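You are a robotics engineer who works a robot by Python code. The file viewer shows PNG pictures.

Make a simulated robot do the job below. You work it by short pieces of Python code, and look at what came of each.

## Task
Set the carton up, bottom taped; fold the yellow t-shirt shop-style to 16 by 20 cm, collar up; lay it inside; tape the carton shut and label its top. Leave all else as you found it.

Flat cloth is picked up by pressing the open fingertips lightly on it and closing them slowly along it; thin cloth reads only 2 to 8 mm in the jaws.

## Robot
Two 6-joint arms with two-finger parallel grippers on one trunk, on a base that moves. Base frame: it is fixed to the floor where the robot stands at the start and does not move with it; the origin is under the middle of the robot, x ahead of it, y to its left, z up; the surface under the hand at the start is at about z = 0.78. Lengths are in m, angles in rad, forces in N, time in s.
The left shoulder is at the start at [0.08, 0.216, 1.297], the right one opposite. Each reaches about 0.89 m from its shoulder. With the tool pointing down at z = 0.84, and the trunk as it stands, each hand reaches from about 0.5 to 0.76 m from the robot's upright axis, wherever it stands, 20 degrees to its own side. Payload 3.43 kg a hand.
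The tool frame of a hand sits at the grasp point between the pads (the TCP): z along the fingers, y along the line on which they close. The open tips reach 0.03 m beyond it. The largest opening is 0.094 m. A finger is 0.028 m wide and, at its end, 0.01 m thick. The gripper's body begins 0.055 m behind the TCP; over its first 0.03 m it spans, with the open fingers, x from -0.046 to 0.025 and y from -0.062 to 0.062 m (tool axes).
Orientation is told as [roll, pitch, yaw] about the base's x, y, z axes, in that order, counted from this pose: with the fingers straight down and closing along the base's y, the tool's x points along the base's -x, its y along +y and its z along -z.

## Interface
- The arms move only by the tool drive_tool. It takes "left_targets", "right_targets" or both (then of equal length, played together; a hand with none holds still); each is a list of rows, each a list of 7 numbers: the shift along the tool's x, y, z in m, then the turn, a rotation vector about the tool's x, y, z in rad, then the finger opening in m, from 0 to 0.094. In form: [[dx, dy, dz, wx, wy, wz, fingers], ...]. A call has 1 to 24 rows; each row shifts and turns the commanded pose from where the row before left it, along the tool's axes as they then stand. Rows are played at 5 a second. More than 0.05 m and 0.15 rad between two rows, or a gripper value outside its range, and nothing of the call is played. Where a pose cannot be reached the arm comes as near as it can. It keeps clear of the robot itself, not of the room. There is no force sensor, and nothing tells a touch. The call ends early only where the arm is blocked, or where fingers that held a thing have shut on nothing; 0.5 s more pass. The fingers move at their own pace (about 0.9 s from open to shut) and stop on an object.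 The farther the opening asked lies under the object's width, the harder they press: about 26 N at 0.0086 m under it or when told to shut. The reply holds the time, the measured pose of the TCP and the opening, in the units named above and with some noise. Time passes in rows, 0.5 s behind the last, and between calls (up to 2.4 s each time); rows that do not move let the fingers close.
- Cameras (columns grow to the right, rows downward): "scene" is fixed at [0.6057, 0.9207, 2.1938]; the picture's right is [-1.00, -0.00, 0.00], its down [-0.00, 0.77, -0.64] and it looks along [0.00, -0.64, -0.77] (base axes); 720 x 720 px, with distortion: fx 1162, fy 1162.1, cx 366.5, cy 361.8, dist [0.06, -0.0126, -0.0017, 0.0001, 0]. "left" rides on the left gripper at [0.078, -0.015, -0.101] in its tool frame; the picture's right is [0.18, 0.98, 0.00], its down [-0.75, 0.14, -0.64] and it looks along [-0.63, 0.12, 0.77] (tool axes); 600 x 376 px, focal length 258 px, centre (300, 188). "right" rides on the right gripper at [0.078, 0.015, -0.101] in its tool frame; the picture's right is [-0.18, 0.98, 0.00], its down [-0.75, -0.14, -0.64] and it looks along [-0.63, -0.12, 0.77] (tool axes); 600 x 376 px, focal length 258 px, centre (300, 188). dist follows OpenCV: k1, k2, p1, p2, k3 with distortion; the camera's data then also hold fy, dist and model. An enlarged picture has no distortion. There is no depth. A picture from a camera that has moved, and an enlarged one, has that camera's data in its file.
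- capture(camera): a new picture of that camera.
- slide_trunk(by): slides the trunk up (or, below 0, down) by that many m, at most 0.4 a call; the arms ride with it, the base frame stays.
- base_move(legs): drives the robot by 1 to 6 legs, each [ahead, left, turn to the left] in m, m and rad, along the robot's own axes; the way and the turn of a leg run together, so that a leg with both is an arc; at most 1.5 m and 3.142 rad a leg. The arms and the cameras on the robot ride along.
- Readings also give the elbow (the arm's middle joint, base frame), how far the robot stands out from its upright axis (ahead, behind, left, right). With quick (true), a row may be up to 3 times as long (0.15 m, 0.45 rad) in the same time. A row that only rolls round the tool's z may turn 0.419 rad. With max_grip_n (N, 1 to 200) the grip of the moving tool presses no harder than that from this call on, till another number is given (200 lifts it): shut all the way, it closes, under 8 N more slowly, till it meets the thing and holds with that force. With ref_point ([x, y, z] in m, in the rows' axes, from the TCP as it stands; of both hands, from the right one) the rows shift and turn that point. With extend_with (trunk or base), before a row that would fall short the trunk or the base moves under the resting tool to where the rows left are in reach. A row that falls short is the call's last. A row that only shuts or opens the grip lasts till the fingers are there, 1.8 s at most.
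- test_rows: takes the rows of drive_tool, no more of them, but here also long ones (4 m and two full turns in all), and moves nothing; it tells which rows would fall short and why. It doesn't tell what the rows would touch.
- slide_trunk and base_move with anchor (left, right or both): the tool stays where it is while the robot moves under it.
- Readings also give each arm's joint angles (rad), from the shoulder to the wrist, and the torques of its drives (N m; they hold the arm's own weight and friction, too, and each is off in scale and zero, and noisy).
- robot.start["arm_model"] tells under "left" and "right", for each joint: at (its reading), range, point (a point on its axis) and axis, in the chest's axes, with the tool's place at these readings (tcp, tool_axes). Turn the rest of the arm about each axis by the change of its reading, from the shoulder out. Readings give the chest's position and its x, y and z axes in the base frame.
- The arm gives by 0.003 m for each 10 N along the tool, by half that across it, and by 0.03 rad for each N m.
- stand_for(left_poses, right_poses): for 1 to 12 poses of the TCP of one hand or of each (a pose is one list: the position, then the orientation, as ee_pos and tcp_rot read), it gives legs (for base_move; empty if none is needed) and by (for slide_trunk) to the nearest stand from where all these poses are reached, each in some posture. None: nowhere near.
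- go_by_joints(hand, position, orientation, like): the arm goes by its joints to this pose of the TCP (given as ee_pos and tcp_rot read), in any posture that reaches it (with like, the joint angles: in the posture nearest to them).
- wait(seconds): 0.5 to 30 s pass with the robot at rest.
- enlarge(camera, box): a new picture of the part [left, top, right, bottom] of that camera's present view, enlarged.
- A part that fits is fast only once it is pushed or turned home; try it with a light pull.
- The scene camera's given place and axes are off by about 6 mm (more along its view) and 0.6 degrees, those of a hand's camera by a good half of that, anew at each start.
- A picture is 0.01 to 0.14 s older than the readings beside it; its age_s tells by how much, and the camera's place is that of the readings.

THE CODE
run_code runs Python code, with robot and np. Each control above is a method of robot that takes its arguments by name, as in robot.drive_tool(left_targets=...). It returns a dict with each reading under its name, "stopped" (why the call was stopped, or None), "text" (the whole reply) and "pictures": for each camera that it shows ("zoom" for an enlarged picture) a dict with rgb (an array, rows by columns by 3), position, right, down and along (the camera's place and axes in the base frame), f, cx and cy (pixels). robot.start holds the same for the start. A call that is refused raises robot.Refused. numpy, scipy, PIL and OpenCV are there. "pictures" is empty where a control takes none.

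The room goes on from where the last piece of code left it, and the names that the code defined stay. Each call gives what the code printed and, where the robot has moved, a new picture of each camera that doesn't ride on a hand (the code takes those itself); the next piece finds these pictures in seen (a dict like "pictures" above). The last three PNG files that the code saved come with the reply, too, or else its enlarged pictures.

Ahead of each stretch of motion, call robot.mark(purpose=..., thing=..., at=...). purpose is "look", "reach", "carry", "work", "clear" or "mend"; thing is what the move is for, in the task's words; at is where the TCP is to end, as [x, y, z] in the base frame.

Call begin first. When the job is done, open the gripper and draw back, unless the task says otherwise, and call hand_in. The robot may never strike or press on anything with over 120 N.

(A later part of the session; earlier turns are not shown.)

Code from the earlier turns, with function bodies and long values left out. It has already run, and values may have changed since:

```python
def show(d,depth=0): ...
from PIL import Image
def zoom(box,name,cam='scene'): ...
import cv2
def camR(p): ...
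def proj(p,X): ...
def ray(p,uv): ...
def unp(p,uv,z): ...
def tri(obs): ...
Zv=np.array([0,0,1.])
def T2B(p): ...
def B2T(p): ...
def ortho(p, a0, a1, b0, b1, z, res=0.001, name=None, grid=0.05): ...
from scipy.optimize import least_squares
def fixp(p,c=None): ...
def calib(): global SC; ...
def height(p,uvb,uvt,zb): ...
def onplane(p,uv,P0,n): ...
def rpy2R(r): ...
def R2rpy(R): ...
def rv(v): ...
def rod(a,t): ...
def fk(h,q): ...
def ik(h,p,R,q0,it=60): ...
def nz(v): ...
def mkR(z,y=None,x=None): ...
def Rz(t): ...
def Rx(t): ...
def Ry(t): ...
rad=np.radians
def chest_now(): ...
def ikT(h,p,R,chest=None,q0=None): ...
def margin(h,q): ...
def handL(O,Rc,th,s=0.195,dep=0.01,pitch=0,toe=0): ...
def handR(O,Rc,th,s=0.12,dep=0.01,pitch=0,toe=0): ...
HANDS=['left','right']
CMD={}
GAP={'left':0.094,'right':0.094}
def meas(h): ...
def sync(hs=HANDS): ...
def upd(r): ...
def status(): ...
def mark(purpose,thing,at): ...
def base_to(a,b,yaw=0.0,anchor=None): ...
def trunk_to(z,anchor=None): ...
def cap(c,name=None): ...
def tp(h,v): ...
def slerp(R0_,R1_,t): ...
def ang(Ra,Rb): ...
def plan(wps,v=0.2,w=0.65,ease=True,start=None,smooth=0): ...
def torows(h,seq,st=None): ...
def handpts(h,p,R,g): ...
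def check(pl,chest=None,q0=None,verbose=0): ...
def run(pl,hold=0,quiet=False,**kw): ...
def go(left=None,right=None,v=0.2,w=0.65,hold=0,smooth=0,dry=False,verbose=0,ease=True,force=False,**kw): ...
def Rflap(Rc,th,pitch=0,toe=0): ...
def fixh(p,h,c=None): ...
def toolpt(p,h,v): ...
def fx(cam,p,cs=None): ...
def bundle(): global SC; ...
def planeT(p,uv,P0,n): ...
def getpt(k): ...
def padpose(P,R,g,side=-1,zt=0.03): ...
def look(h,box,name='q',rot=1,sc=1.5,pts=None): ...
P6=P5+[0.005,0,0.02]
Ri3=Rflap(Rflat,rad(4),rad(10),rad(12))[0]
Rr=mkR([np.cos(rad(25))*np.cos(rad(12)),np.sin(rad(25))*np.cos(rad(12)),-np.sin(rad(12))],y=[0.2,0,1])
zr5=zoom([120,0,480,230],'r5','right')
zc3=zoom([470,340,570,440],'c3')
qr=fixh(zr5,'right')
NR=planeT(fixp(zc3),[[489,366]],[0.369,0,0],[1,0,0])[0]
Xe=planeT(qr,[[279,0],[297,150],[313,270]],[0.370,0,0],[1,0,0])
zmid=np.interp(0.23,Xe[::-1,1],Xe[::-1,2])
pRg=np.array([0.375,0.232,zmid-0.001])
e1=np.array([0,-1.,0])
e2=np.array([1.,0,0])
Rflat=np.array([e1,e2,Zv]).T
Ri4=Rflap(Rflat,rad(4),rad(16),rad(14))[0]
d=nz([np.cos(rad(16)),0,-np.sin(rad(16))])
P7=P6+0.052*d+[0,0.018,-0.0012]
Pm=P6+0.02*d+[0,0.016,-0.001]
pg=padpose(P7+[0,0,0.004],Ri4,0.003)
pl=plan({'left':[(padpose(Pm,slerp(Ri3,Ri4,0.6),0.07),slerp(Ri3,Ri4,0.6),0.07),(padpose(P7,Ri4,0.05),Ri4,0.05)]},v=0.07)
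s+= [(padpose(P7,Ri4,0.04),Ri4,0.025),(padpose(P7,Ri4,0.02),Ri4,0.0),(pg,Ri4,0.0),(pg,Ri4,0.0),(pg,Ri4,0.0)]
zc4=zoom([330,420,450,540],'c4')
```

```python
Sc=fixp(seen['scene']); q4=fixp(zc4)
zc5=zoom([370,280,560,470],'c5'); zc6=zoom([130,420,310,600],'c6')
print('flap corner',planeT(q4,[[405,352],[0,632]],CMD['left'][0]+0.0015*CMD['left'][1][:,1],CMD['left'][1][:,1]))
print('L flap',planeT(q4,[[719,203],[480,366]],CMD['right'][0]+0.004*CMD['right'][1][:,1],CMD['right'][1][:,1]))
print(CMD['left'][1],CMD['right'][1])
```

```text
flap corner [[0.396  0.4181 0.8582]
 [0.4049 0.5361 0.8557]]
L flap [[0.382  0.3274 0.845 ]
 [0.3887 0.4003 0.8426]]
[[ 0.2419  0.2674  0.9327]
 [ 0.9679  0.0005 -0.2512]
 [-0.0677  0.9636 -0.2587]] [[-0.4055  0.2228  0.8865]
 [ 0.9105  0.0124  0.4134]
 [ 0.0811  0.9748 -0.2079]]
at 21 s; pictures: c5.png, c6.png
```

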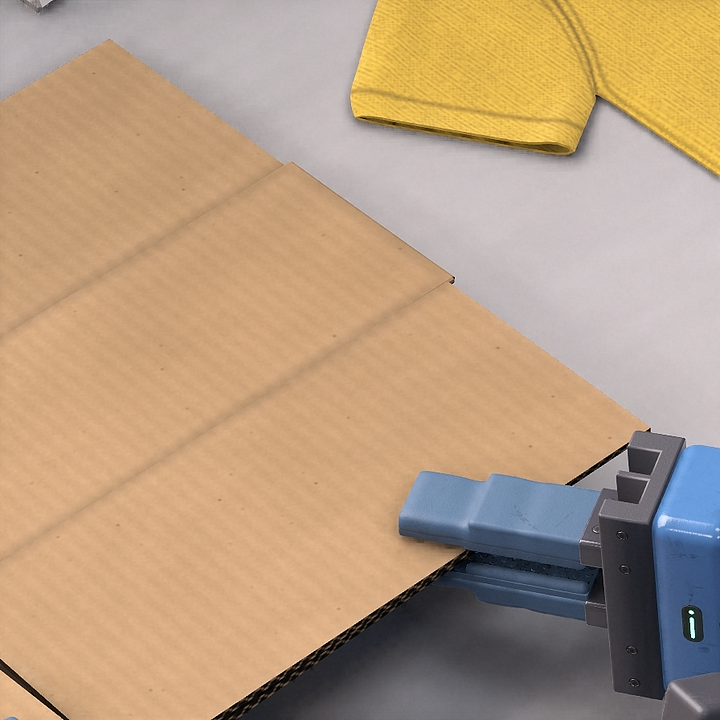

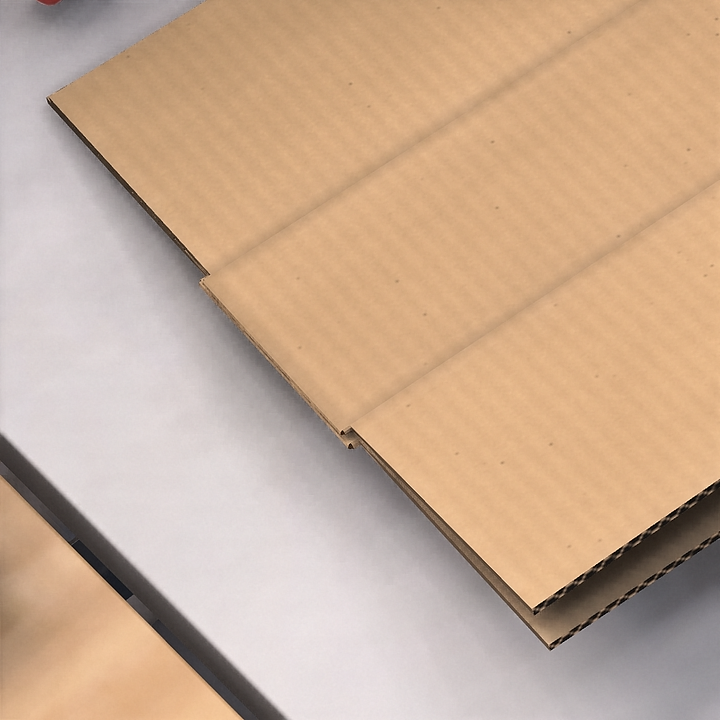

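```python
q5=fixp(zc5); q6=fixp(zc6)
M=[([0.495,0,0.006],q5,[651,428]),([0.495,0.338,0.006],q5,[108,39]),([0.498,0.117,0.006],q5,[455,278]),([0.498,0.2205,0.006],q5,[290,162]),([0,0,-0.006],q6,[552,646]),([0,0.338,0],q6,[47,99]),([-0.003,0.117,0],q6,[350,444]),([-0.003,0.2205,0],q6,[200,284])]
def fitpose(M,R0_,p0,extra=None):
    def res(x):
        R=rv(x[3:])@R0_; r=[]
        for m,q,uv in M:
            X=T2B(x[:3]+R@np.array(m)); r+=list(np.cross(X-q['position'],ray(q,uv)[0]))
        if extra: r+=extra(x[:3],R)
        return np.array(r)*1000
    s=least_squares(res,np.r_[p0,0,0,0]); print('rms mm',np.sqrt(np.mean(s.fun**2))); return s.x[:3],rv(s.x[3:])@R0_
Oc,Rc=fitpose(M,Rflat,[0.4,0.65,0.83],lambda O,R:[(Rc_:=R)[:,2]@(CMD['right'][0]-O)-0.002])
print(Oc,Rc,Oc+Rc@[0,0.338,0],Oc+Rc@[0.495,0.338,0])
for h in HANDS: print(h,Rc.T@(CMD[h][0]-Oc),'\n',Rc.T@CMD[h][1])
GR={h:(Rc.T@(CMD[h][0]-Oc),Rc.T@CMD[h][1]) for h in HANDS}
Rup=np.array([[0,-1,0],[0,0,-1],[1,0,0]],float).T
def carry(O,R,hs=HANDS): return {h:(O+R@GR[h][0],R@GR[h][1]) for h in hs}
dz=0.205
st={h:(CMD[h][0]+[0,0,dz],CMD[h][1]) for h in HANDS}
for a_ in [0.38,0.41,0.44]:
    Oup=np.array([a_,0.60,0.7815+0.338+0.002])
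    wp={h:[] for h in HANDS}
    for t in np.linspace(0,1,7)[1:]:
        c=carry(Oc+[0,0,dz]+(Oup+[0,0,0.012]-Oc-[0,0,dz])*np.array([t,t,min(1,t*1.5)]),slerp(Rc,Rup,t))
        for h in HANDS: wp[h].append(c[h])
    c=carry(Oup,Rup)
    for h in HANDS: wp[h].append(c[h])
    pl=plan(wp,start=st); print(a_); check(pl,chest=[-0.148,0.378,1.2965+dz],verbose=4 if a_==0.41 else 0)
```

```text
rms mm 0.9993059196791255
[0.4071 0.646  0.8369] [[-0.0881  0.9818  0.168 ]
 [-0.996  -0.0896  0.0014]
 [ 0.0164 -0.1672  0.9858]] [0.739  0.6157 0.7804] [0.6954 0.1227 0.7885]
left [0.1945 0.0079 0.0168] 
 [[-0.9865 -0.0083  0.1638]
 [ 0.1621  0.1014  0.9815]
 [-0.0248  0.9948 -0.0987]]
right [0.4153 0.0044 0.0008] 
 [[-0.8698 -0.016  -0.4932]
 [-0.4933  0.0546  0.8681]
 [ 0.013   0.9984 -0.0554]]
0.38
check left rows 13 ikerr 0.0338 margin 0.00 dq 0.22 handzmin 1.0320 armzmin 1.060 q [-0.31  0.51  1.53  0.21 -2.01 -1.14]
check right rows 13 ikerr 0.0509 margin 0.00 dq 0.28 handzmin 1.0144 armzmin 1.042 q [ 0.17  0.38  1.68  0.6  -2.01  1.7 ]
0.41
   left 0 [0.402 0.45  1.066] q [-0.32 -0.16  1.82 -0.13 -0.42 -1.35] e0.000 elb [-0.09  0.6   1.14] wr [0.21 0.5  1.13]
   left 4 [0.415 0.433 1.107] q [-0.32  0.08  1.96 -0.01 -1.26 -1.35] e0.000 elb [-0.01  0.57  1.14] wr [0.28 0.48 1.25]
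   left 8 [0.424 0.418 1.136] q [-0.31  0.4   1.77  0.1  -1.85 -1.26] e0.000 elb [0.1  0.54 1.18] wr [0.37 0.46 1.33]
   left 12 [0.427 0.406 1.114] q [-0.29  0.59  1.39  0.21 -2.01 -1.18] e0.006 elb [0.15 0.53 1.22] wr [0.45 0.44 1.31]
check left rows 13 ikerr 0.0144 margin 0.00 dq 0.22 handzmin 1.0320 armzmin 1.060 q [-0.29  0.59  1.39  0.21 -2.01 -1.18]
   right 0 [0.377 0.23  1.055] q [ 0.07 -0.24  1.83  1.05 -0.58  0.57] e0.000 elb [-0.12  0.17  1.14] wr [0.2  0.14 1.11]
   right 4 [0.39  0.213 1.103] q [ 0.12 -0.04  2.02  0.58 -1.27  1.29] e0.000 elb [-0.05  0.16  1.14] wr [0.26 0.12 1.23]
   right 8 [0.403 0.197 1.137] q [ 0.15  0.27  1.88  0.56 -1.86  1.58] e0.000 elb [0.06 0.14 1.16] wr [0.35 0.1  1.31]
   right 12 [0.411 0.185 1.117] q [ 0.16  0.46  1.55  0.58 -2.01  1.68] e0.028 elb [0.12 0.13 1.19] wr [0.42 0.08 1.3 ]
check right rows 13 ikerr 0.0342 margin 0.00 dq 0.28 handzmin 1.0144 armzmin 1.042 q [ 0.16  0.46  1.55  0.58 -2.01  1.68]
0.44
check left rows 13 ikerr 0.0001 margin 0.02 dq 0.22 handzmin 1.0320 armzmin 1.060 q [-0.28  0.68  1.24  0.2  -1.96 -1.21]
check right rows 13 ikerr 0.0158 margin 0.00 dq 0.28 handzmin 1.0144 armzmin 1.042 q [ 0.15  0.54  1.42  0.57 -2.01  1.66]
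at 21 s; pictures: none, as the robot has not moved
```

```python
lean=rad(10)
Rlean=Ry(-lean)@Rup
print(Rlean)
Olean=np.array([0.41,0.61,0.7815+0.338*np.cos(lean)+0.002])
def upplan(st,O0):
    wp={h:[] for h in HANDS}
    for t in np.linspace(0,1,7)[1:]:
        c=carry(O0+(Olean+[0,0,0.014]-O0)*np.array([t,t,min(1,t*1.4)]),slerp(Rc,Rlean,t))
        for h in HANDS: wp[h].append(c[h])
    c=carry(Olean,Rlean)
    for h in HANDS: wp[h].append(c[h])
    return plan(wp,start=st,v=[0.15]*6+[0.05],w=0.55)
pl=upplan(st,Oc+[0,0,dz]); c=check(pl,chest=[-0.148,0.378,1.2965+dz])
assert max(x[1] for x in c.values())<0.002
mark('carry','carton',pl['left'][-1][0])
old={h:CMD[h] for h in HANDS}
r=trunk_to(1.2965+dz)
L4=cap('left')
```

```text
[[ 0.      0.1736  0.9848]
 [-1.      0.      0.    ]
 [ 0.     -0.9848  0.1736]]
check left rows 14 ikerr 0.0000 margin 0.05 dq 0.20 handzmin 1.0311 armzmin 1.058 q [-0.29  0.49  1.56  0.15 -1.93 -1.22]
check right rows 14 ikerr 0.0001 margin 0.02 dq 0.26 handzmin 1.0135 armzmin 1.041 q [ 0.15  0.37  1.67  0.57 -1.96  1.62]
left p [0.4019 0.454  1.0604] err mm [0. 0. 0.] rot err [0. 0. 0.] gap 0.0074 q [-0.31 -0.17  1.78 -0.16 -0.3  -1.33] tau [-0.01  9.48  9.06 -0.3   1.1  -0.27]
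right p [0.3759 0.234  1.0481] err mm [0. 0. 0.] rot err [0. 0. 0.] gap 0.0131 q [ 0.05 -0.25  1.78  1.21 -0.51  0.39] tau [-0.31  5.24  5.61 -0.2   0.13 -0.54]
t 24.0 chest [-0.1478  0.3777  1.5011] yaw 0.2 stopped None
at 24 s; pictures: scene, left.png
```

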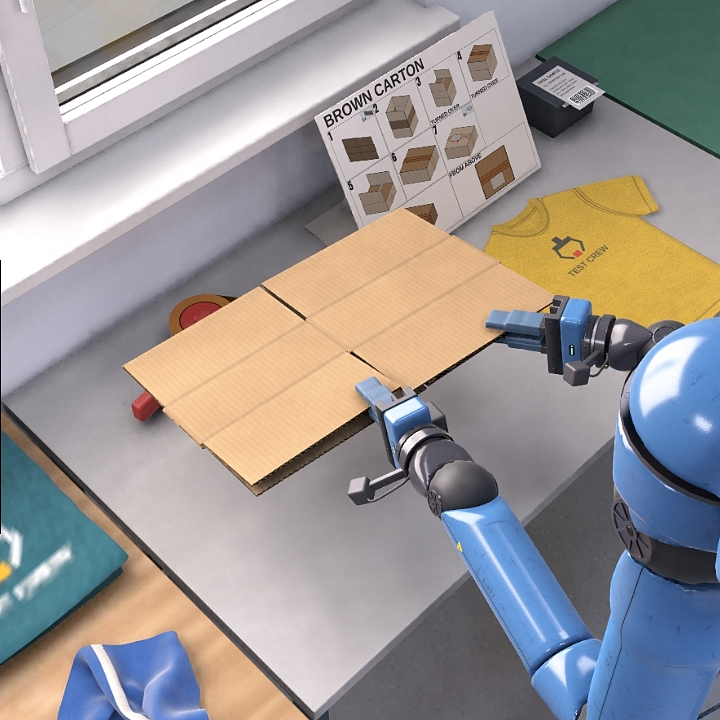

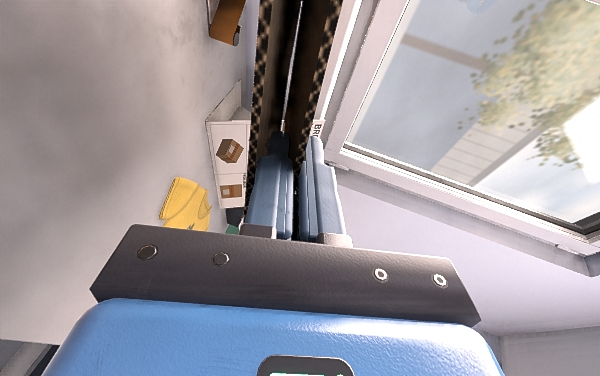

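```python
pl=upplan(None,Oc+[0,0,dz]); check(pl)
r=run(pl)
L5=cap('left'); R5=cap('right')
```

```text
check left rows 14 ikerr 0.0000 margin 0.05 dq 0.20 handzmin 1.0310 armzmin 1.058 q [-0.29  0.49  1.56  0.15 -1.93 -1.22]
check right rows 14 ikerr 0.0001 margin 0.02 dq 0.25 handzmin 1.0128 armzmin 1.040 q [ 0.15  0.37  1.68  0.57 -1.96  1.62]
["left joints allow a turn about the tool's z of: [1.745, -4.189]", "right joints allow a turn about the tool's z of: [1.396, -4.538]"]
left p [0.426  0.4153 1.1123] err mm [-2.  -0.2  0.7] rot err [ 0.004 -0.003 -0.001] gap 0.0072 q [-0.3   0.49  1.57  0.14 -1.93 -1.22] tau [-3.07 23.22  7.7   0.72  0.39 -0.11]
right p [0.4101 0.1938 1.1136] err mm [-1.5 -0.9  1.5] rot err [-0.011 -0.003 -0.013] gap 0.0131 q [ 0.15  0.36  1.7   0.56 -1.96  1.63] tau [-2.01 14.74  4.44  0.63 -0.21 -0.67]
t 27.2 chest [-0.1483  0.3778  1.5011] yaw 0.2 stopped None
at 27 s; pictures: scene, left.png, right.png
```

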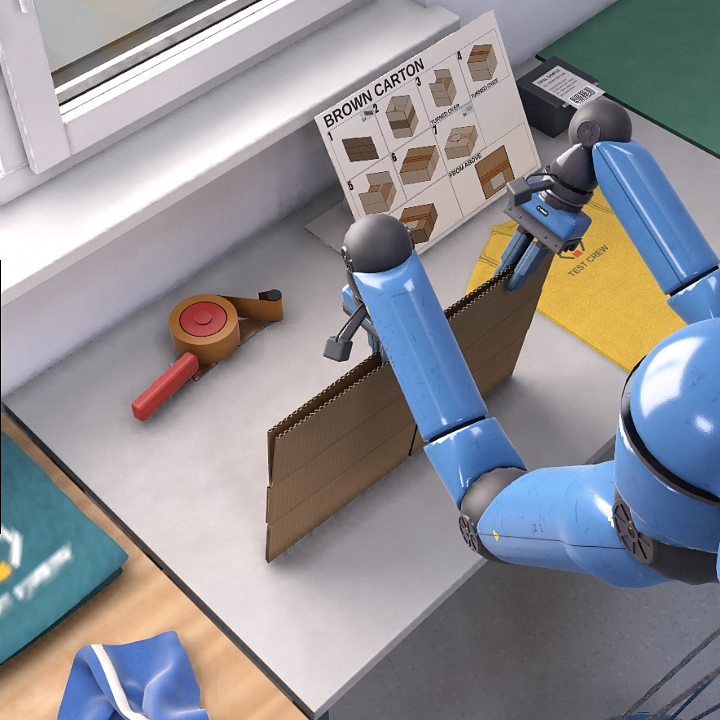

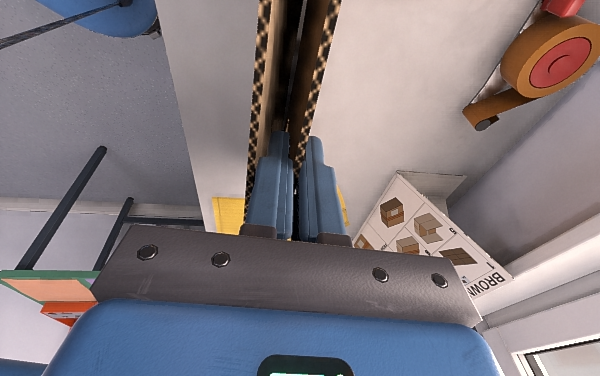

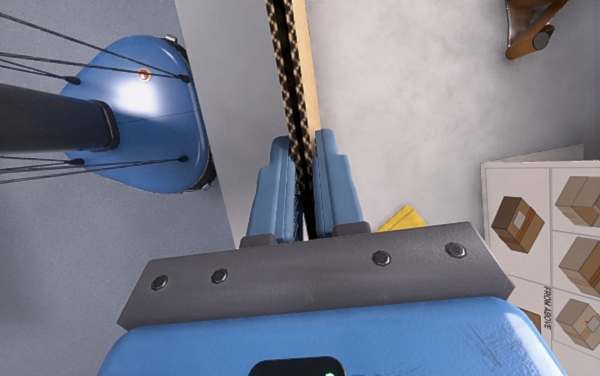

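```python
Sc=fixp(seen['scene'])
print('bottom corners if on table',B2T(unp(Sc,[[268,563],[513,377]],0.7815)),'expected',Olean+Rlean@[0,0.338,0],Olean+Rlean@[0.495,0.338,0])
p,R=CMD['left']; toe=np.arctan2(0.1638,0.9865)
wv=-R[:,0]*np.cos(toe)+R[:,2]*np.sin(toe); dv=R[:,2]*np.cos(toe)+R[:,0]*np.sin(toe); nv=R[:,1]
pn=p-0.092*wv+0.018*dv
mark('reach','carton left flap',pn)
pl={'left':[(p+0.003*nv,R,0.018),(p+0.006*nv,R,0.018)]}
pl['left']+=plan({'left':[(pn+0.006*nv,R,0.018)]},v=0.1,start={'left':(p+0.006*nv,R)})['left']
pl['left']=[(x[0],x[1],0.018) for x in pl['left']]+[(pn+0.004*nv,R,0.0),(pn,R,0.0),(pn,R,0.0)]
check(pl); r=run(pl)
L5=cap('left'); R5=cap('right')
```

```text
bottom corners if on table [[0.4543 0.6096 0.7815]
 [0.4474 0.1131 0.7815]] expected [0.4687 0.61   0.7835] [0.4687 0.115  0.7835]
check left rows 11 ikerr 0.0001 margin 0.07 dq 0.04 handzmin 1.0608 armzmin 1.170 q [-0.11  0.43  1.6   0.17 -1.93 -1.39]
["left joints allow a turn about the tool's z of: [1.571, -4.363]"]
left p [0.4274 0.5066 1.095 ] err mm [-1.1 -0.9  1.5] rot err [0.001 0.001 0.004] gap 0.0072 q [-0.12  0.43  1.61  0.16 -1.94 -1.39] tau [ 0.47 19.61  6.59  0.1   0.24 -0.1 ]
right p [0.4106 0.1952 1.1134] err mm [-1.   0.4  1.3] rot err [-0.006 -0.009 -0.005] gap 0.0131 q [ 0.15  0.36  1.7   0.57 -1.96  1.62] tau [-0.74 14.35  4.22 -0.19 -0.34 -0.26]
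t 29.7 chest [-0.1483  0.3779  1.5011] yaw 0.2 stopped None
at 30 s; pictures: scene, left.png, right.png
```

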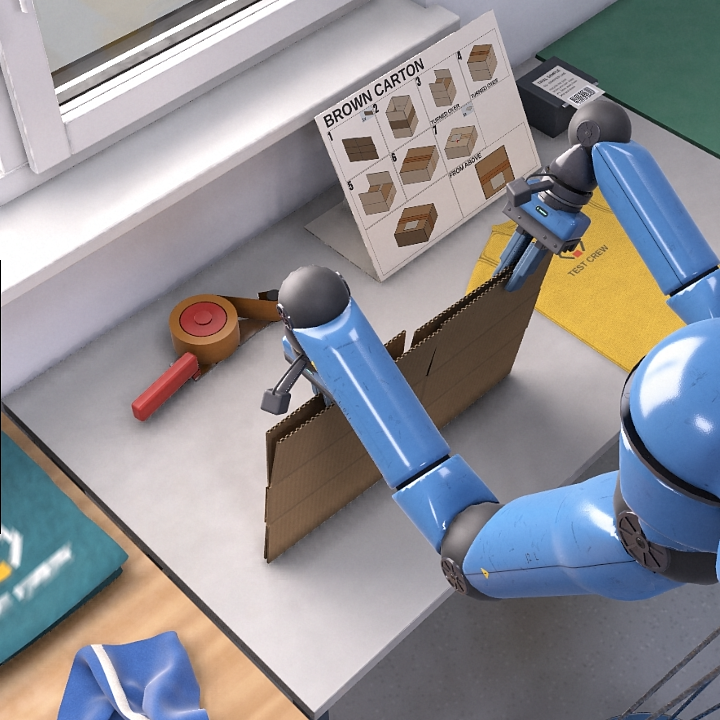

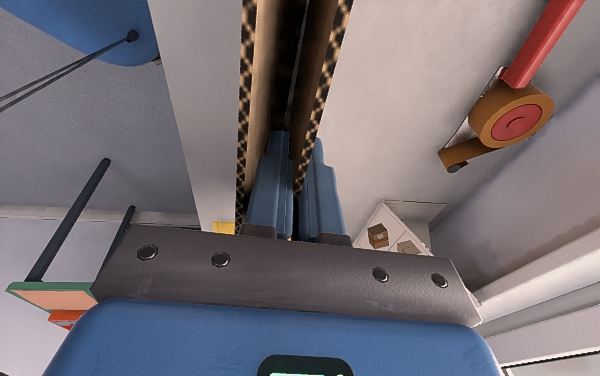

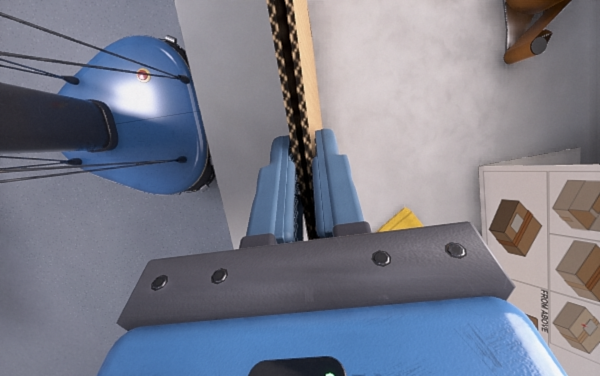

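```python
p,R=CMD['right']
Rr2=mkR(nz([np.sin(rad(8)),np.tan(rad(27)),-1]),y=[1,0,np.tan(rad(8))])
pH=np.array([0.398,0.375,1.165])
mark('reach','carton near flap',[0.41,0.405,1.098])
pl={'right':[(p,R,0.03),(p,R,0.03)]}
GAP['right']=0.03
pl['right']+=plan({'right':[(p+[-0.008,0.01,0.04],R,0.03),(p+[-0.010,0.04,0.056],R,0.03),(pH,Rr2,0.03)]},v=0.15,smooth=1)['right']
c=check(pl,verbose=3)
if c['right'][1]<0.003:
    r=run(pl); R5=cap('right'); zc7=zoom([340,270,480,410],'c7')
```

```text
right 0 [0.412 0.195 1.112] q [ 0.15  0.37  1.68  0.57 -1.96  1.62] e0.000 elb [0.1  0.14 1.18] wr [0.39 0.09 1.29]
   right 3 [0.405 0.209 1.148] q [ 0.12  0.39  1.77  0.6  -2.01  1.71] e0.011 elb [0.1  0.14 1.18] wr [0.38 0.11 1.33]
   right 6 [0.4   0.28  1.167] q [-0.04  0.39  1.83  0.55 -2.01  1.87] e0.004 elb [0.11 0.17 1.18] wr [0.38 0.18 1.35]
   right 9 [0.398 0.358 1.165] q [-0.22  0.41  1.81  0.46 -1.94  1.99] e0.000 elb [0.11 0.2  1.18] wr [0.37 0.26 1.35]
   right 10 [0.398 0.375 1.165] q [-0.26  0.42  1.8   0.44 -1.92  2.02] e0.000 elb [0.11 0.21 1.18] wr [0.37 0.28 1.35]
check right rows 11 ikerr 0.0173 margin 0.00 dq 0.06 handzmin 1.0764 armzmin 1.174 q [-0.26  0.42  1.8   0.44 -1.92  2.02]
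at 30 s; pictures: none, as the robot has not moved
```

```python
Rt=Ry(-rad(8))@R
pl={'right':[(p,R,0.03),(p,R,0.03)]}
pl['right']+=plan({'right':[(p+[-0.006,0.012,0.04],Rt,0.03),(p+[-0.010,0.05,0.054],Rt,0.03),(pH,Rr2,0.03)]},v=0.15,smooth=1)['right']
c=check(pl)
if c['right'][1]<0.003:
    r=run(pl); R5=cap('right'); zc7=zoom([340,270,480,410],'c7')
```

```text
check right rows 11 ikerr 0.0000 margin 0.04 dq 0.10 handzmin 1.0764 armzmin 1.174 q [-0.26  0.42  1.8   0.44 -1.92  2.02]
["right joints allow a turn about the tool's z of: [0.873, -4.887]"]
left p [0.4276 0.5066 1.0951] err mm [-0.9 -0.9  1.6] rot err [ 0.001 -0.003 -0.001] gap 0.0072 q [-0.11  0.43  1.61  0.17 -1.94 -1.39] tau [-0.81 20.61  6.79  0.23  0.16  0.04]
right p [0.3968 0.3752 1.1642] err mm [-1.2  0.2 -0.8] rot err [-0.008 -0.004 -0.001] gap 0.0301 q [-0.27  0.41  1.8   0.43 -1.92  2.02] tau [-0.4  15.05  4.99  0.08  0.18 -0.17]
t 33.3 chest [-0.1482  0.3776  1.5011] yaw 0.2 stopped None
at 33 s; pictures: scene, right.png, c7.png
```

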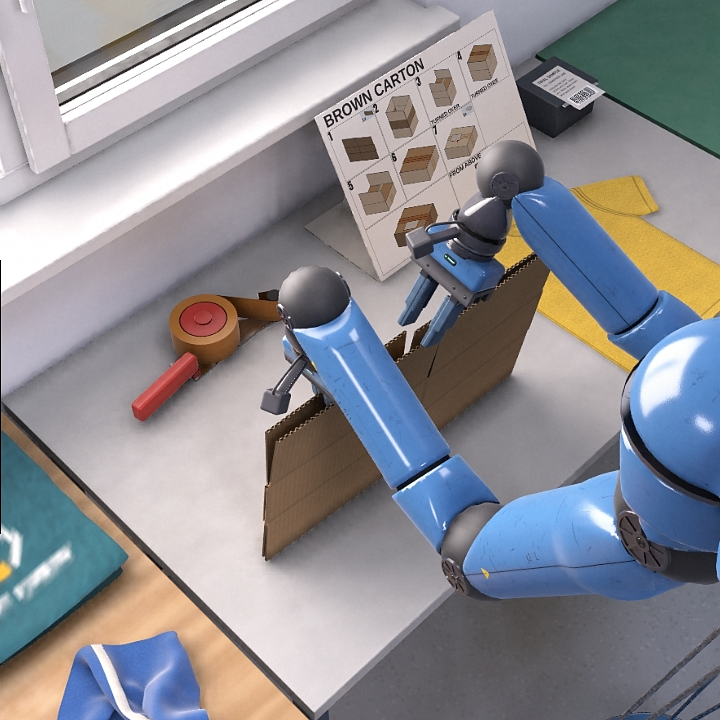

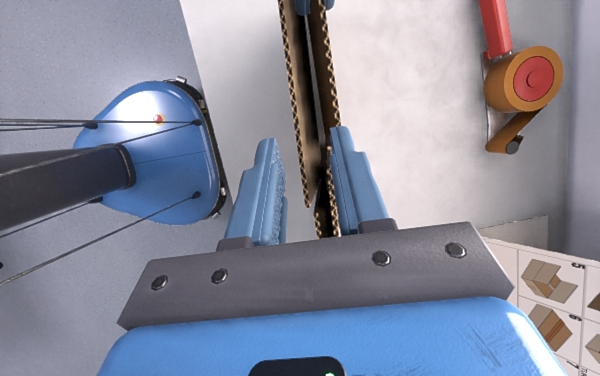

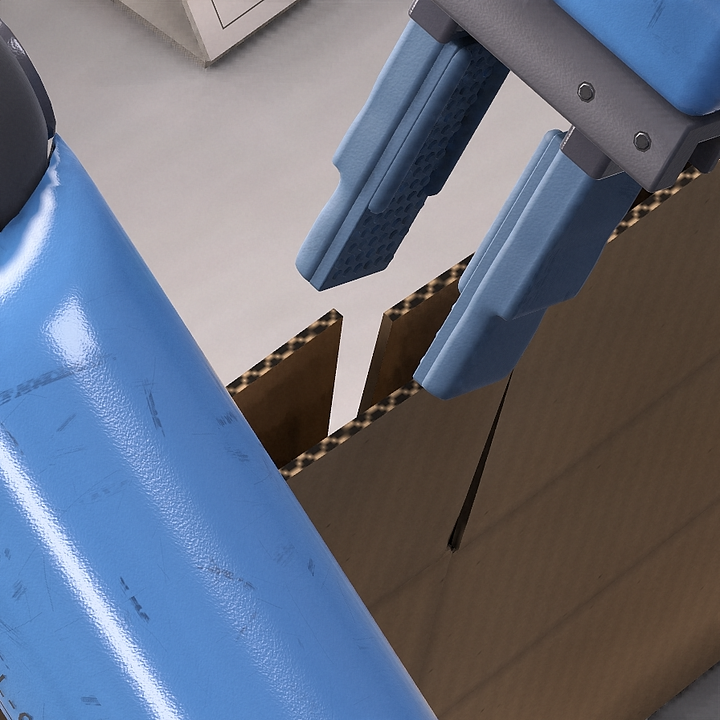

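```python
q7=fixp(zc7); zr6=zoom([240,0,400,240],'r6','right'); qr=fixh(zr6,'right')
for z in [1.110,1.114]:
    print(z,'near L far-side edge',B2T(unp(q7,[[280,469],[415,381]],z)),'\n far W near-side',B2T(unp(q7,[[342,317],[235,395]],z)),'\n far L',B2T(unp(q7,[[392,319]],z)))
im=zr6['rgb'].copy()
for a_ in [0.39,0.40,0.41,0.42,0.43]:
    for b_ in np.arange(0.34,0.5,0.01):
        u=proj(qr,T2B([a_,b_,1.113]))[0]; cv2.circle(im,(int(round(u[0])),int(round(u[1]))),1,(255,0,0) if a_!=0.40 else (0,255,0),-1)
Image.fromarray(cv2.resize(im,None,fx=2,fy=2)).save('r6.png')
```

```text
1.11 near L far-side edge [[0.4023 0.4244 1.11  ]
 [0.4001 0.3815 1.11  ]] 
 far W near-side [[0.4268 0.3798 1.11  ]
 [0.4264 0.4161 1.11  ]] 
 far L [[0.418  0.3714 1.11  ]]
1.114 near L far-side edge [[0.3999 0.4268 1.114 ]
 [0.3977 0.384  1.114 ]] 
 far W near-side [[0.4243 0.3824 1.114 ]
 [0.4239 0.4186 1.114 ]] 
 far L [[0.4156 0.374  1.114 ]]
at 33 s; pictures: r6.png
```

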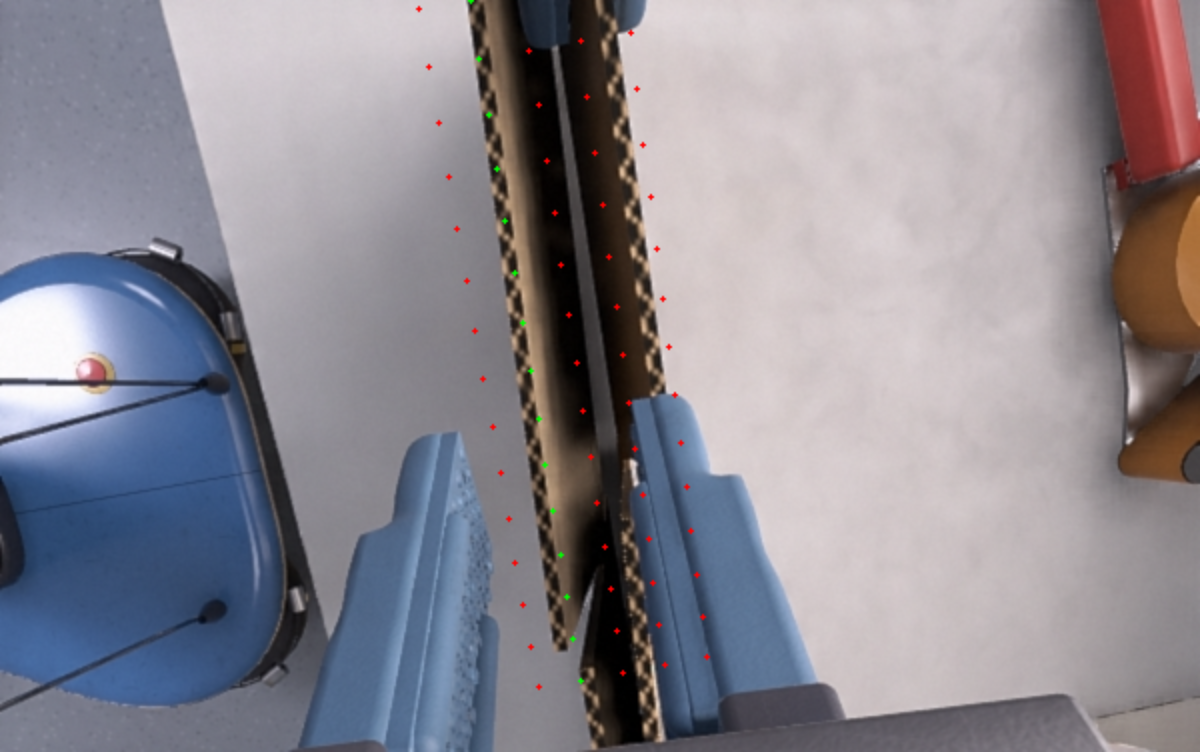

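```python
Hn=B2T(unp(q7,[[452,549]],1.0))[0]; print(Hn)
Eg=np.array([0.3985,0.396,1.114])
dn=nz([Hn[0]+0.003+0.0015-Eg[0],0,-0.114]); print(np.degrees(np.arctan2(dn[0],-dn[2])))
wn=nz([-0.03,-1,0]); wn=nz(wn-dn*(wn@dn)); nn=np.cross(wn,dn)
print(nn)
Rg=mkR(dn*np.cos(rad(27))-wn*np.sin(rad(27)),y=nn)
pg=Eg+0.021*Rg[:,2]
off=np.array([0.001,0,0])
mark('reach','carton near flap',pg)
pl=plan({'right':[(Eg-0.045*Rg[:,2]+off,Rg,0.014),(pg+off,Rg,0.014)]},v=[0.05,0.08])
pl['right']=[(x[0],x[1],0.014) for x in pl['right']]
pl['right']=[(CMD['right'][0],CMD['right'][1],0.014)]+pl['right']+[(pg+off,Rg,0.0)]
check(pl); r=run(pl); R5=cap('right'); L5=cap('left')
```

```text
[0.418  0.3446 1.    ]
11.883604429870037
[ 0.9781 -0.0293  0.2058]
check right rows 9 ikerr 0.0001 margin 0.09 dq 0.06 handzmin 1.0599 armzmin 1.158 q [-0.33  0.33  1.68  0.37 -1.64  1.98]
["right joints allow a turn about the tool's z of: [0.873, -4.887]"]
left p [0.4276 0.5069 1.0949] err mm [-0.9 -0.6  1.4] rot err [ 0.001 -0.003  0.003] gap 0.0072 q [-0.11  0.43  1.61  0.17 -1.94 -1.39] tau [-1.   21.14  6.69  0.28  0.14  0.02]
right p [0.4031 0.4049 1.0953] err mm [-0.6 -0.7 -0.4] rot err [-0.009 -0.004  0.001] gap 0.0072 q [-0.33  0.33  1.68  0.36 -1.65  1.98] tau [-0.91 15.22  4.39  0.05  0.23 -0.12]
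t 36.8 chest [-0.1482  0.3779  1.5011] yaw 0.2 stopped None
at 37 s; pictures: scene, right.png, left.png
```

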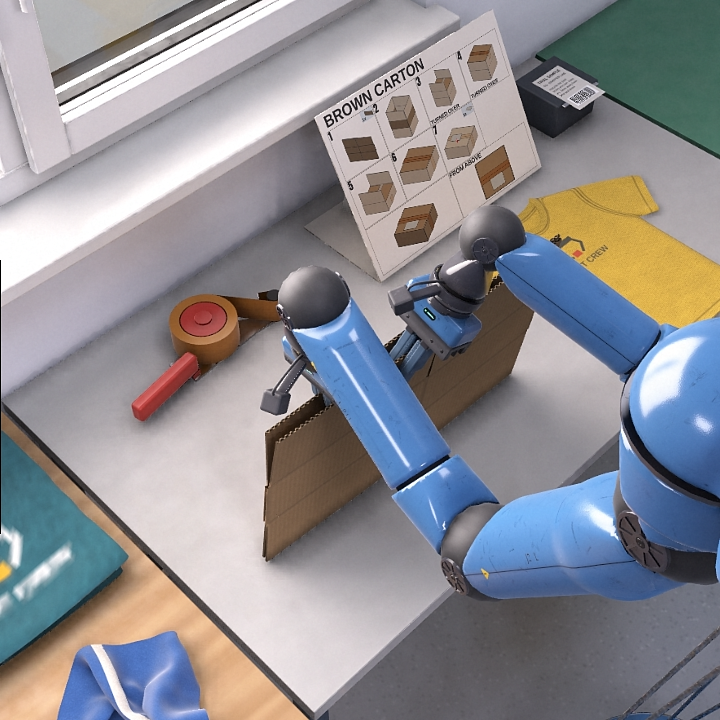

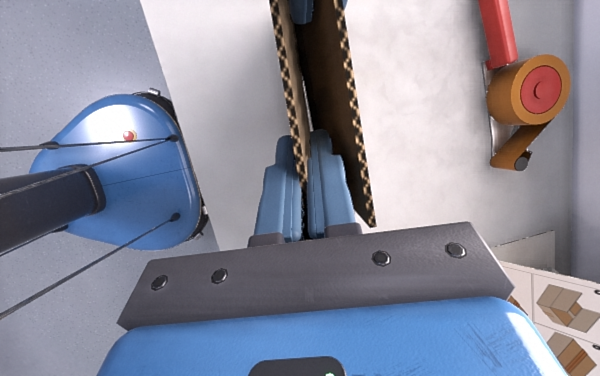

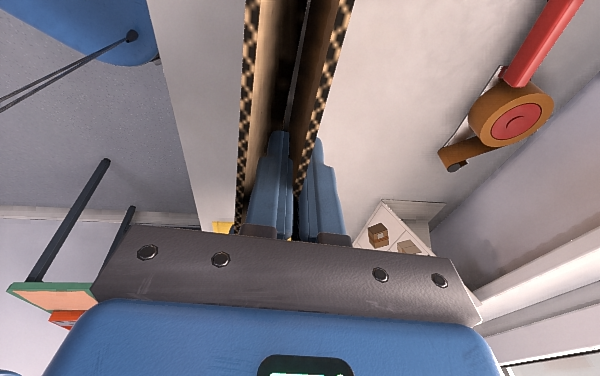

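```python
zc8=zoom([220,415,370,565],'c8'); zc9=zoom([390,330,540,480],'c9')
```

```text
at 37 s; pictures: c8.png, c9.png
```

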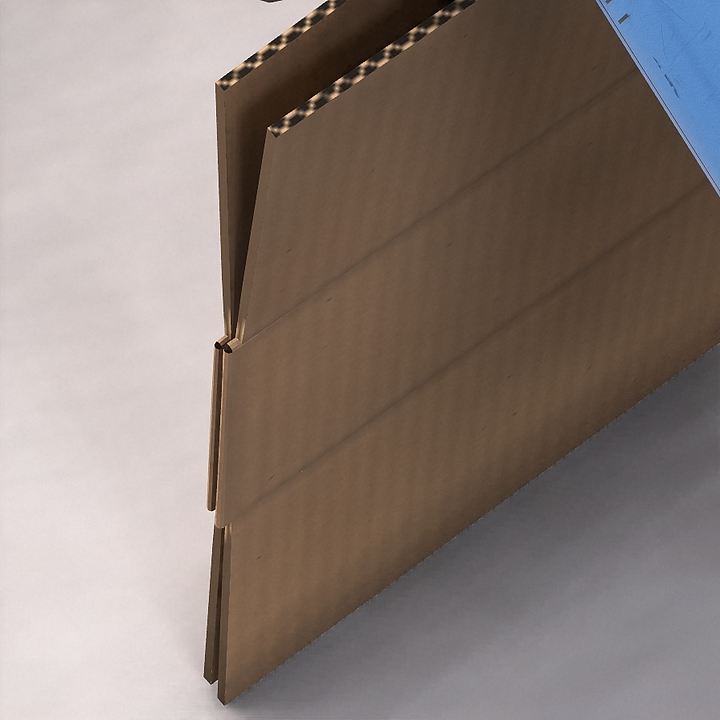

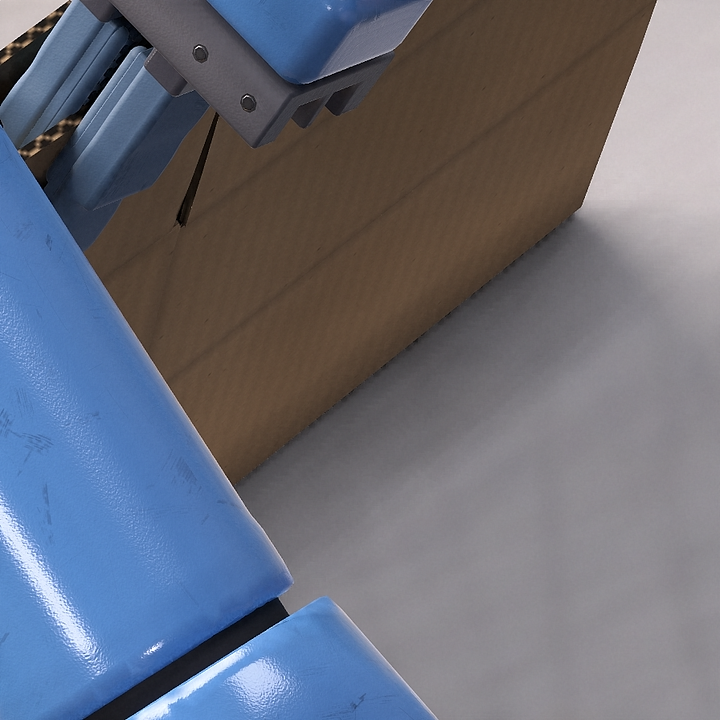

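```python
q8=fixp(zc8); q9=fixp(zc9)
pL,RL_=meas('left'); pR,RR_=meas('right')
A=planeT(q8,[[275,135],[474,3],[240,343],[635,72]],pR-0.0015*RR_[:,1],RR_[:,1]); print('near flap\n',A)
Bf=planeT(q8,[[222,88],[345,3],[230,336]],pL-0.0015*RL_[:,1],RL_[:,1]); print('far flap\n',Bf)
print('slot',planeT(q9,[[177,222]],pR-0.0015*RR_[:,1],RR_[:,1]))
print('bottom',B2T(unp(q8,[[224,704],[719,343]],0.7815)),B2T(unp(q9,[[581,208],[240,484]],0.7815)))
for b_ in [0.612,0.615]:
    print(planeT(q8,[[228,345],[220,525],[224,704]],[0,b_,0],[0,1,0]))
```

```text
near flap
 [[0.4031 0.6108 1.1142]
 [0.402  0.5482 1.1115]
 [0.4278 0.6104 0.999 ]
 [0.4252 0.4747 0.9939]]
far flap
 [[0.4236 0.6103 1.1125]
 [0.4242 0.5708 1.1105]
 [0.4324 0.6101 0.997 ]]
slot [[0.4208 0.3436 0.9978]]
bottom [[0.4571 0.6097 0.7815]
 [0.4507 0.4192 0.7815]] [[0.4545 0.1097 0.7815]
 [0.4516 0.2724 0.7815]]
[[0.431  0.612  0.9963]
 [0.4446 0.612  0.8945]
 [0.4537 0.612  0.7884]]
[[0.4266 0.615  1.004 ]
 [0.4402 0.615  0.9029]
 [0.4492 0.615  0.7975]]
at 37 s; pictures: none, as the robot has not moved
```

```python
H0=np.array([0.4308,0.613,0.998]); c2=nz([0.132,0,-0.991]); c1=nz([-0.026,-1,0]); c1=nz(c1-c2*(c1@c2)); Rc0=np.array([c1,c2,np.cross(c1,c2)]).T
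G={h:(Rc0.T@(CMD[h][0]-H0),Rc0.T@CMD[h][1]) for h in HANDS}
for h in HANDS: print(h,G[h][0],'\n',G[h][1])
nL=G['left'][1][:,1]; th0=np.arctan2(-nL[0],nL[2]); print('theta0',np.degrees(th0))
def tube(H,Rc,th):
    Ro=Ry(-(th-th0))   # about tube axis e2: e1 -> e3
    return {'left':(H+Rc@Ro@G['left'][0],Rc@Ro@G['left'][1]),'right':(H+Rc@G['right'][0],Rc@G['right'][1])}
print(Ry(-rad(90))@[1,0,0])
Hf=np.array([0.42,0.445,0.7815+0.2205])
def ss(x): x=np.clip(x,0,1); return x*x*(3-2*x)
wp={h:[] for h in HANDS}
for th in [3,8,15,25,35,45,55,65,75,85,95,105,112]:
    u=ss((th-20)/85); H=H0+(Hf-H0)*u; H[2]=Hf[2]+0.007*(1-ss((th-95)/17))
    c=tube(H,slerp(Rc0,Rup,ss((th-3)/60)),max(th0,rad(th)))
    for h in HANDS: wp[h].append(c[h])
pl=plan(wp,v=0.15,w=0.45); c=check(pl,verbose=4)
r=robot.test_rows(left_targets=torows('left',pl['left'])[:24],right_targets=torows('right',pl['right'])[:24]); print(r['text'])
```

```text
left [ 0.1052 -0.095   0.013 ] 
 [[-0.9857 -0.034   0.1652]
 [ 0.163   0.0594  0.9848]
 [-0.0433  0.9977 -0.053 ]]
right [ 0.2078 -0.1005 -0.0087] 
 [[-0.8901  0.0037 -0.4557]
 [-0.4547 -0.0749  0.8875]
 [-0.0309  0.9972  0.0683]]
theta0 1.9526092201724934
[0. 0. 1.]
   left 0 [0.432 0.508 1.105] q [-0.11  0.45  1.61  0.17 -1.96 -1.36] e0.000 elb [0.12 0.57 1.19] wr [0.42 0.54 1.31]
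   left 4 [0.471 0.518 1.108] q [-0.08  0.54  1.47  0.17 -1.88 -1.04] e0.000 elb [0.15 0.58 1.21] wr [0.45 0.55 1.31]
   left 8 [0.504 0.511 1.107] q [-0.09  0.63  1.3   0.15 -1.81 -0.69] e0.000 elb [0.17 0.57 1.23] wr [0.48 0.54 1.31]
   left 12 [0.523 0.488 1.104] q [-0.14  0.69  1.18  0.11 -1.74 -0.3 ] e0.000 elb [0.19 0.56 1.25] wr [0.5  0.51 1.31]
   left 16 [0.528 0.469 1.104] q [-0.19  0.7   1.18  0.05 -1.7   0.1 ] e0.000 elb [0.19 0.54 1.25] wr [0.5  0.49 1.31]
   left 20 [0.52  0.481 1.1  ] q [-0.2   0.66  1.23 -0.02 -1.72  0.45] e0.000 elb [0.18 0.54 1.24] wr [0.48 0.48 1.3 ]
   left 22 [0.514 0.493 1.097] q [-0.19  0.64  1.26 -0.04 -1.73  0.56] e0.000 elb [0.17 0.55 1.23] wr [0.48 0.49 1.3 ]
check left rows 23 ikerr 0.0001 margin 0.05 dq 0.10 handzmin 1.0646 armzmin 1.173 q [-0.19  0.64  1.26 -0.04 -1.73  0.56]
   right 0 [0.404 0.406 1.107] q [-0.33  0.34  1.7   0.37 -1.67  1.99] e0.000 elb [0.08 0.21 1.17] wr [0.36 0.31 1.28]
   right 4 [0.409 0.404 1.108] q [-0.32  0.38  1.66  0.39 -1.7   1.99] e0.000 elb [0.09 0.22 1.18] wr [0.38 0.31 1.29]
   right 8 [0.415 0.374 1.109] q [-0.25  0.4   1.63  0.44 -1.78  1.95] e0.000 elb [0.1  0.21 1.18] wr [0.39 0.28 1.29]
   right 12 [0.416 0.319 1.109] q [-0.13  0.4   1.64  0.48 -1.86  1.87] e0.000 elb [0.1  0.19 1.18] wr [0.4  0.23 1.29]
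   right 16 [0.413 0.264 1.109] q [-0.01  0.38  1.67  0.5  -1.92  1.78] e0.000 elb [0.1  0.17 1.18] wr [0.4  0.17 1.29]
   right 20 [0.411 0.238 1.105] q [ 0.04  0.37  1.67  0.51 -1.93  1.73] e0.000 elb [0.1  0.16 1.18] wr [0.4  0.14 1.29]
   right 22 [0.411 0.237 1.102] q [ 0.04  0.37  1.66  0.51 -1.93  1.72] e0.000 elb [0.1  0.16 1.18] wr [0.4  0.14 1.28]
check right rows 23 ikerr 0.0001 margin 0.07 dq 0.03 handzmin 1.0687 armzmin 1.167 q [ 0.04  0.37  1.66  0.51 -1.93  1.72]
every row is in reach
at 37 s; pictures: scene
```

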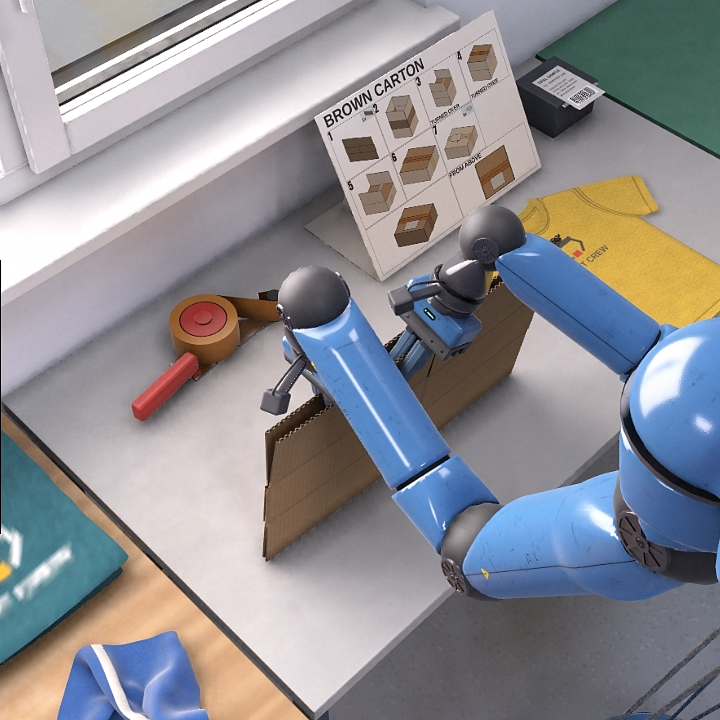

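```python
mark('work','carton',pl['left'][-1][0])
plO=pl
r=run({h:s[:10] for h,s in plO.items()})
L6=cap('left'); R6=cap('right')
```

```text
["left joints allow a turn about the tool's z of: [2.269, -3.491]", "right joints allow a turn about the tool's z of: [1.047, -4.887]"]
left p [0.5096 0.5039 1.1064] err mm [-0.6 -2.   0.7] rot err [ 0.005  0.003 -0.005] gap 0.0072 q [-0.11  0.65  1.26  0.14 -1.8  -0.59] tau [-0.01 25.19  7.68 -0.08  0.25  0.1 ]
right p [0.4155 0.3615 1.1082] err mm [-0.8 -0.3 -1. ] rot err [-0.007 -0.002  0.001] gap 0.0072 q [-0.22  0.4   1.63  0.44 -1.8   1.93] tau [-0.83 16.33  5.38  0.01  0.19 -0.01]
t 39.4 chest [-0.1477  0.3779  1.5011] yaw 0.2 stopped None
at 39 s; pictures: scene, left.png, right.png
```

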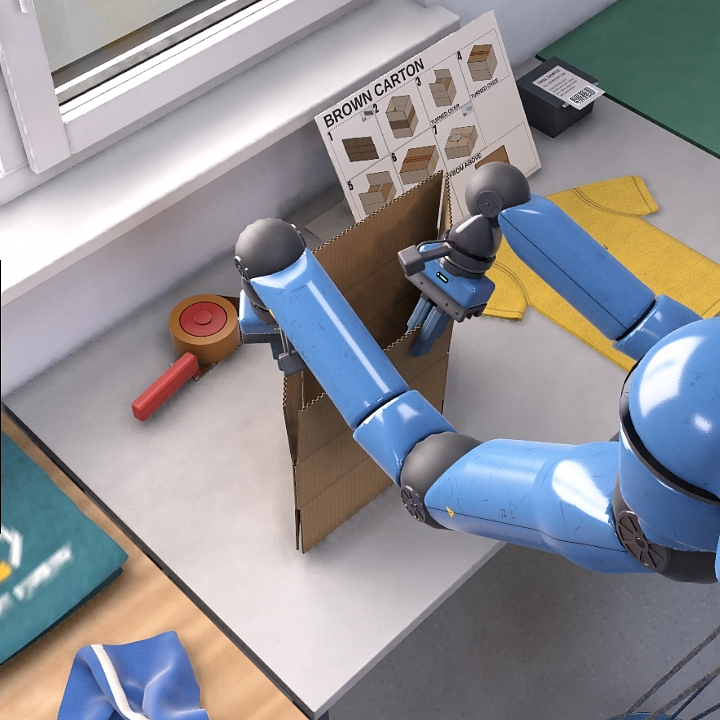

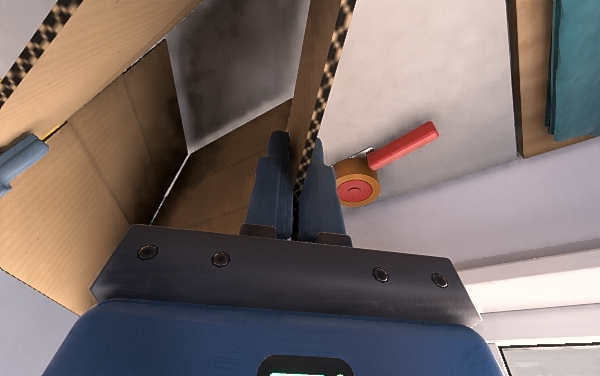

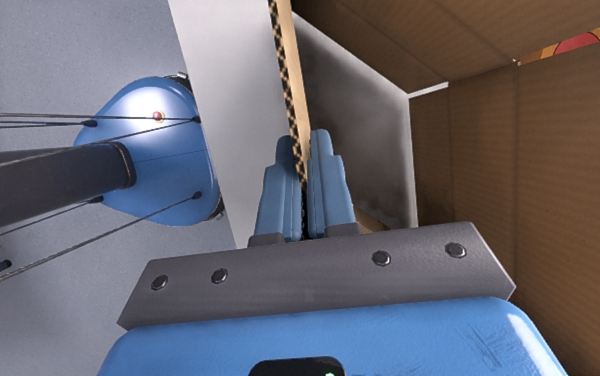

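```python
r=run({h:s[10:] for h,s in plO.items()})
c=tube(Hf,Rup,rad(98))['left']
pl={'left':[(CMD['left'][0],CMD['left'][1],0.094)]}; GAP['left']=0.094
pl['left']+=plan({'left':[(c[0],c[1],0.094)]},v=0.06,w=0.4)['left']
r=run(pl)
L6=cap('left'); R6=cap('right')
```

```text
["left joints allow a turn about the tool's z of: [3.491, -2.443]", "right joints allow a turn about the tool's z of: [1.222, -4.712]"]
left p [0.5131 0.4911 1.0973] err mm [-1.2 -2.2  0.3] rot err [ 0.003 -0.001 -0.006] gap 0.0072 q [-0.19  0.63  1.28 -0.04 -1.73  0.56] tau [-0.63 24.76  7.45 -0.3   0.2   0.06]
right p [0.4104 0.2368 1.1029] err mm [-0.9 -0.4  0.4] rot err [-0.017 -0.001  0.009] gap 0.0072 q [ 0.04  0.37  1.67  0.5  -1.94  1.72] tau [-0.54 16.65  4.86  0.23  0.2   0.12]
t 43.1 chest [-0.1475  0.3777  1.5011] yaw 0.2 stopped None
["left joints allow a turn about the tool's z of: [3.316, -2.618]"]
left p [0.522  0.4673 1.0977] err mm [-1.3 -1.8  0.7] rot err [ 0.003 -0.002 -0.   ] gap 0.0938 q [-0.22  0.67  1.21 -0.   -1.7   0.35] tau [-0.32 25.76  8.02 -0.08  0.13  0.08]
right p [0.4106 0.2367 1.1031] err mm [-0.7 -0.5  0.6] rot err [-0.009 -0.     0.001] gap 0.0072 q [ 0.04  0.36  1.68  0.5  -1.94  1.72] tau [-0.89 15.56  4.68  0.15  0.13 -0.26]
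t 46.0 chest [-0.1475  0.3776  1.5011] yaw 0.2 stopped None
at 46 s; pictures: scene, left.png, right.png
```

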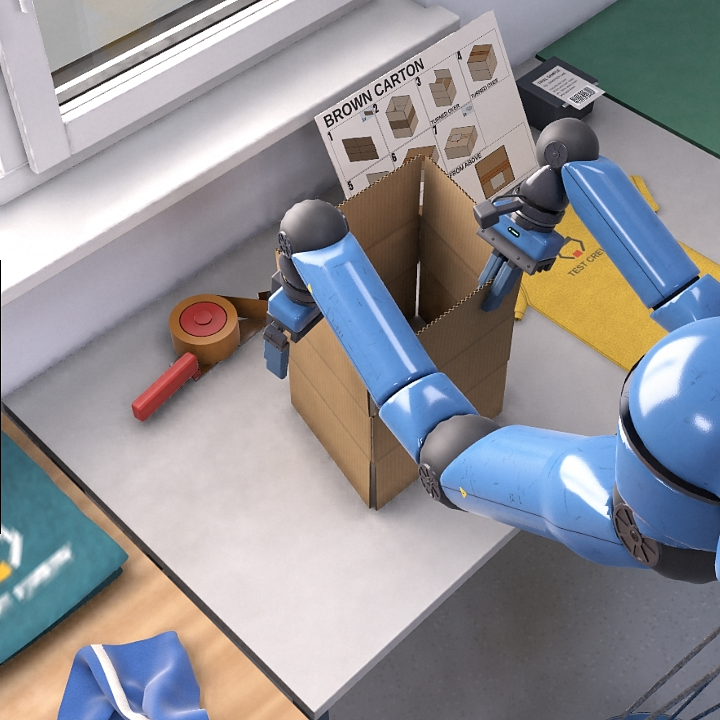

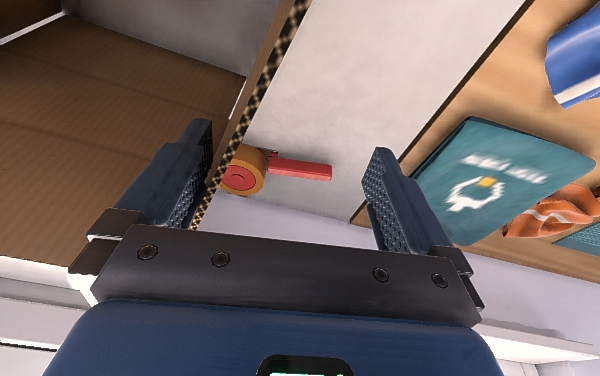

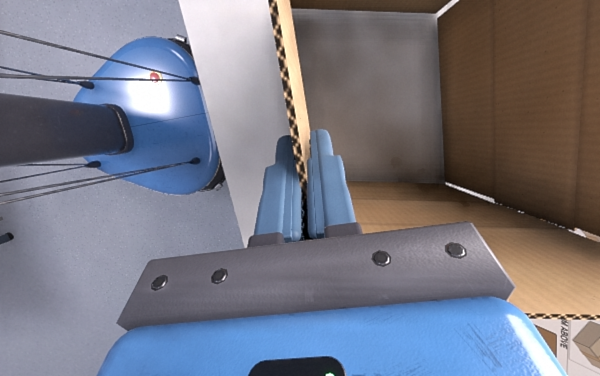

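```python
zc10=zoom([260,330,450,520],'c10'); zc11=zoom([330,130,540,340],'c11')
q=look('left',[150,0,330,240],rot=2,sc=1.5)
Sc=fixp(seen['scene']); q10=fixp(zc10)
qr=fixh(R6,'right')
print('inner bottom corners (right cam)',B2T(unp(qr,[[437,12],[444,183],[292,10]],0.7815)))
```

```text
inner bottom corners (right cam) [[0.6446 0.4019 0.7815]
 [0.6433 0.1305 0.7815]
 [0.426  0.4425 0.7815]]
at 46 s; pictures: c10.png, c11.png, q.png
```

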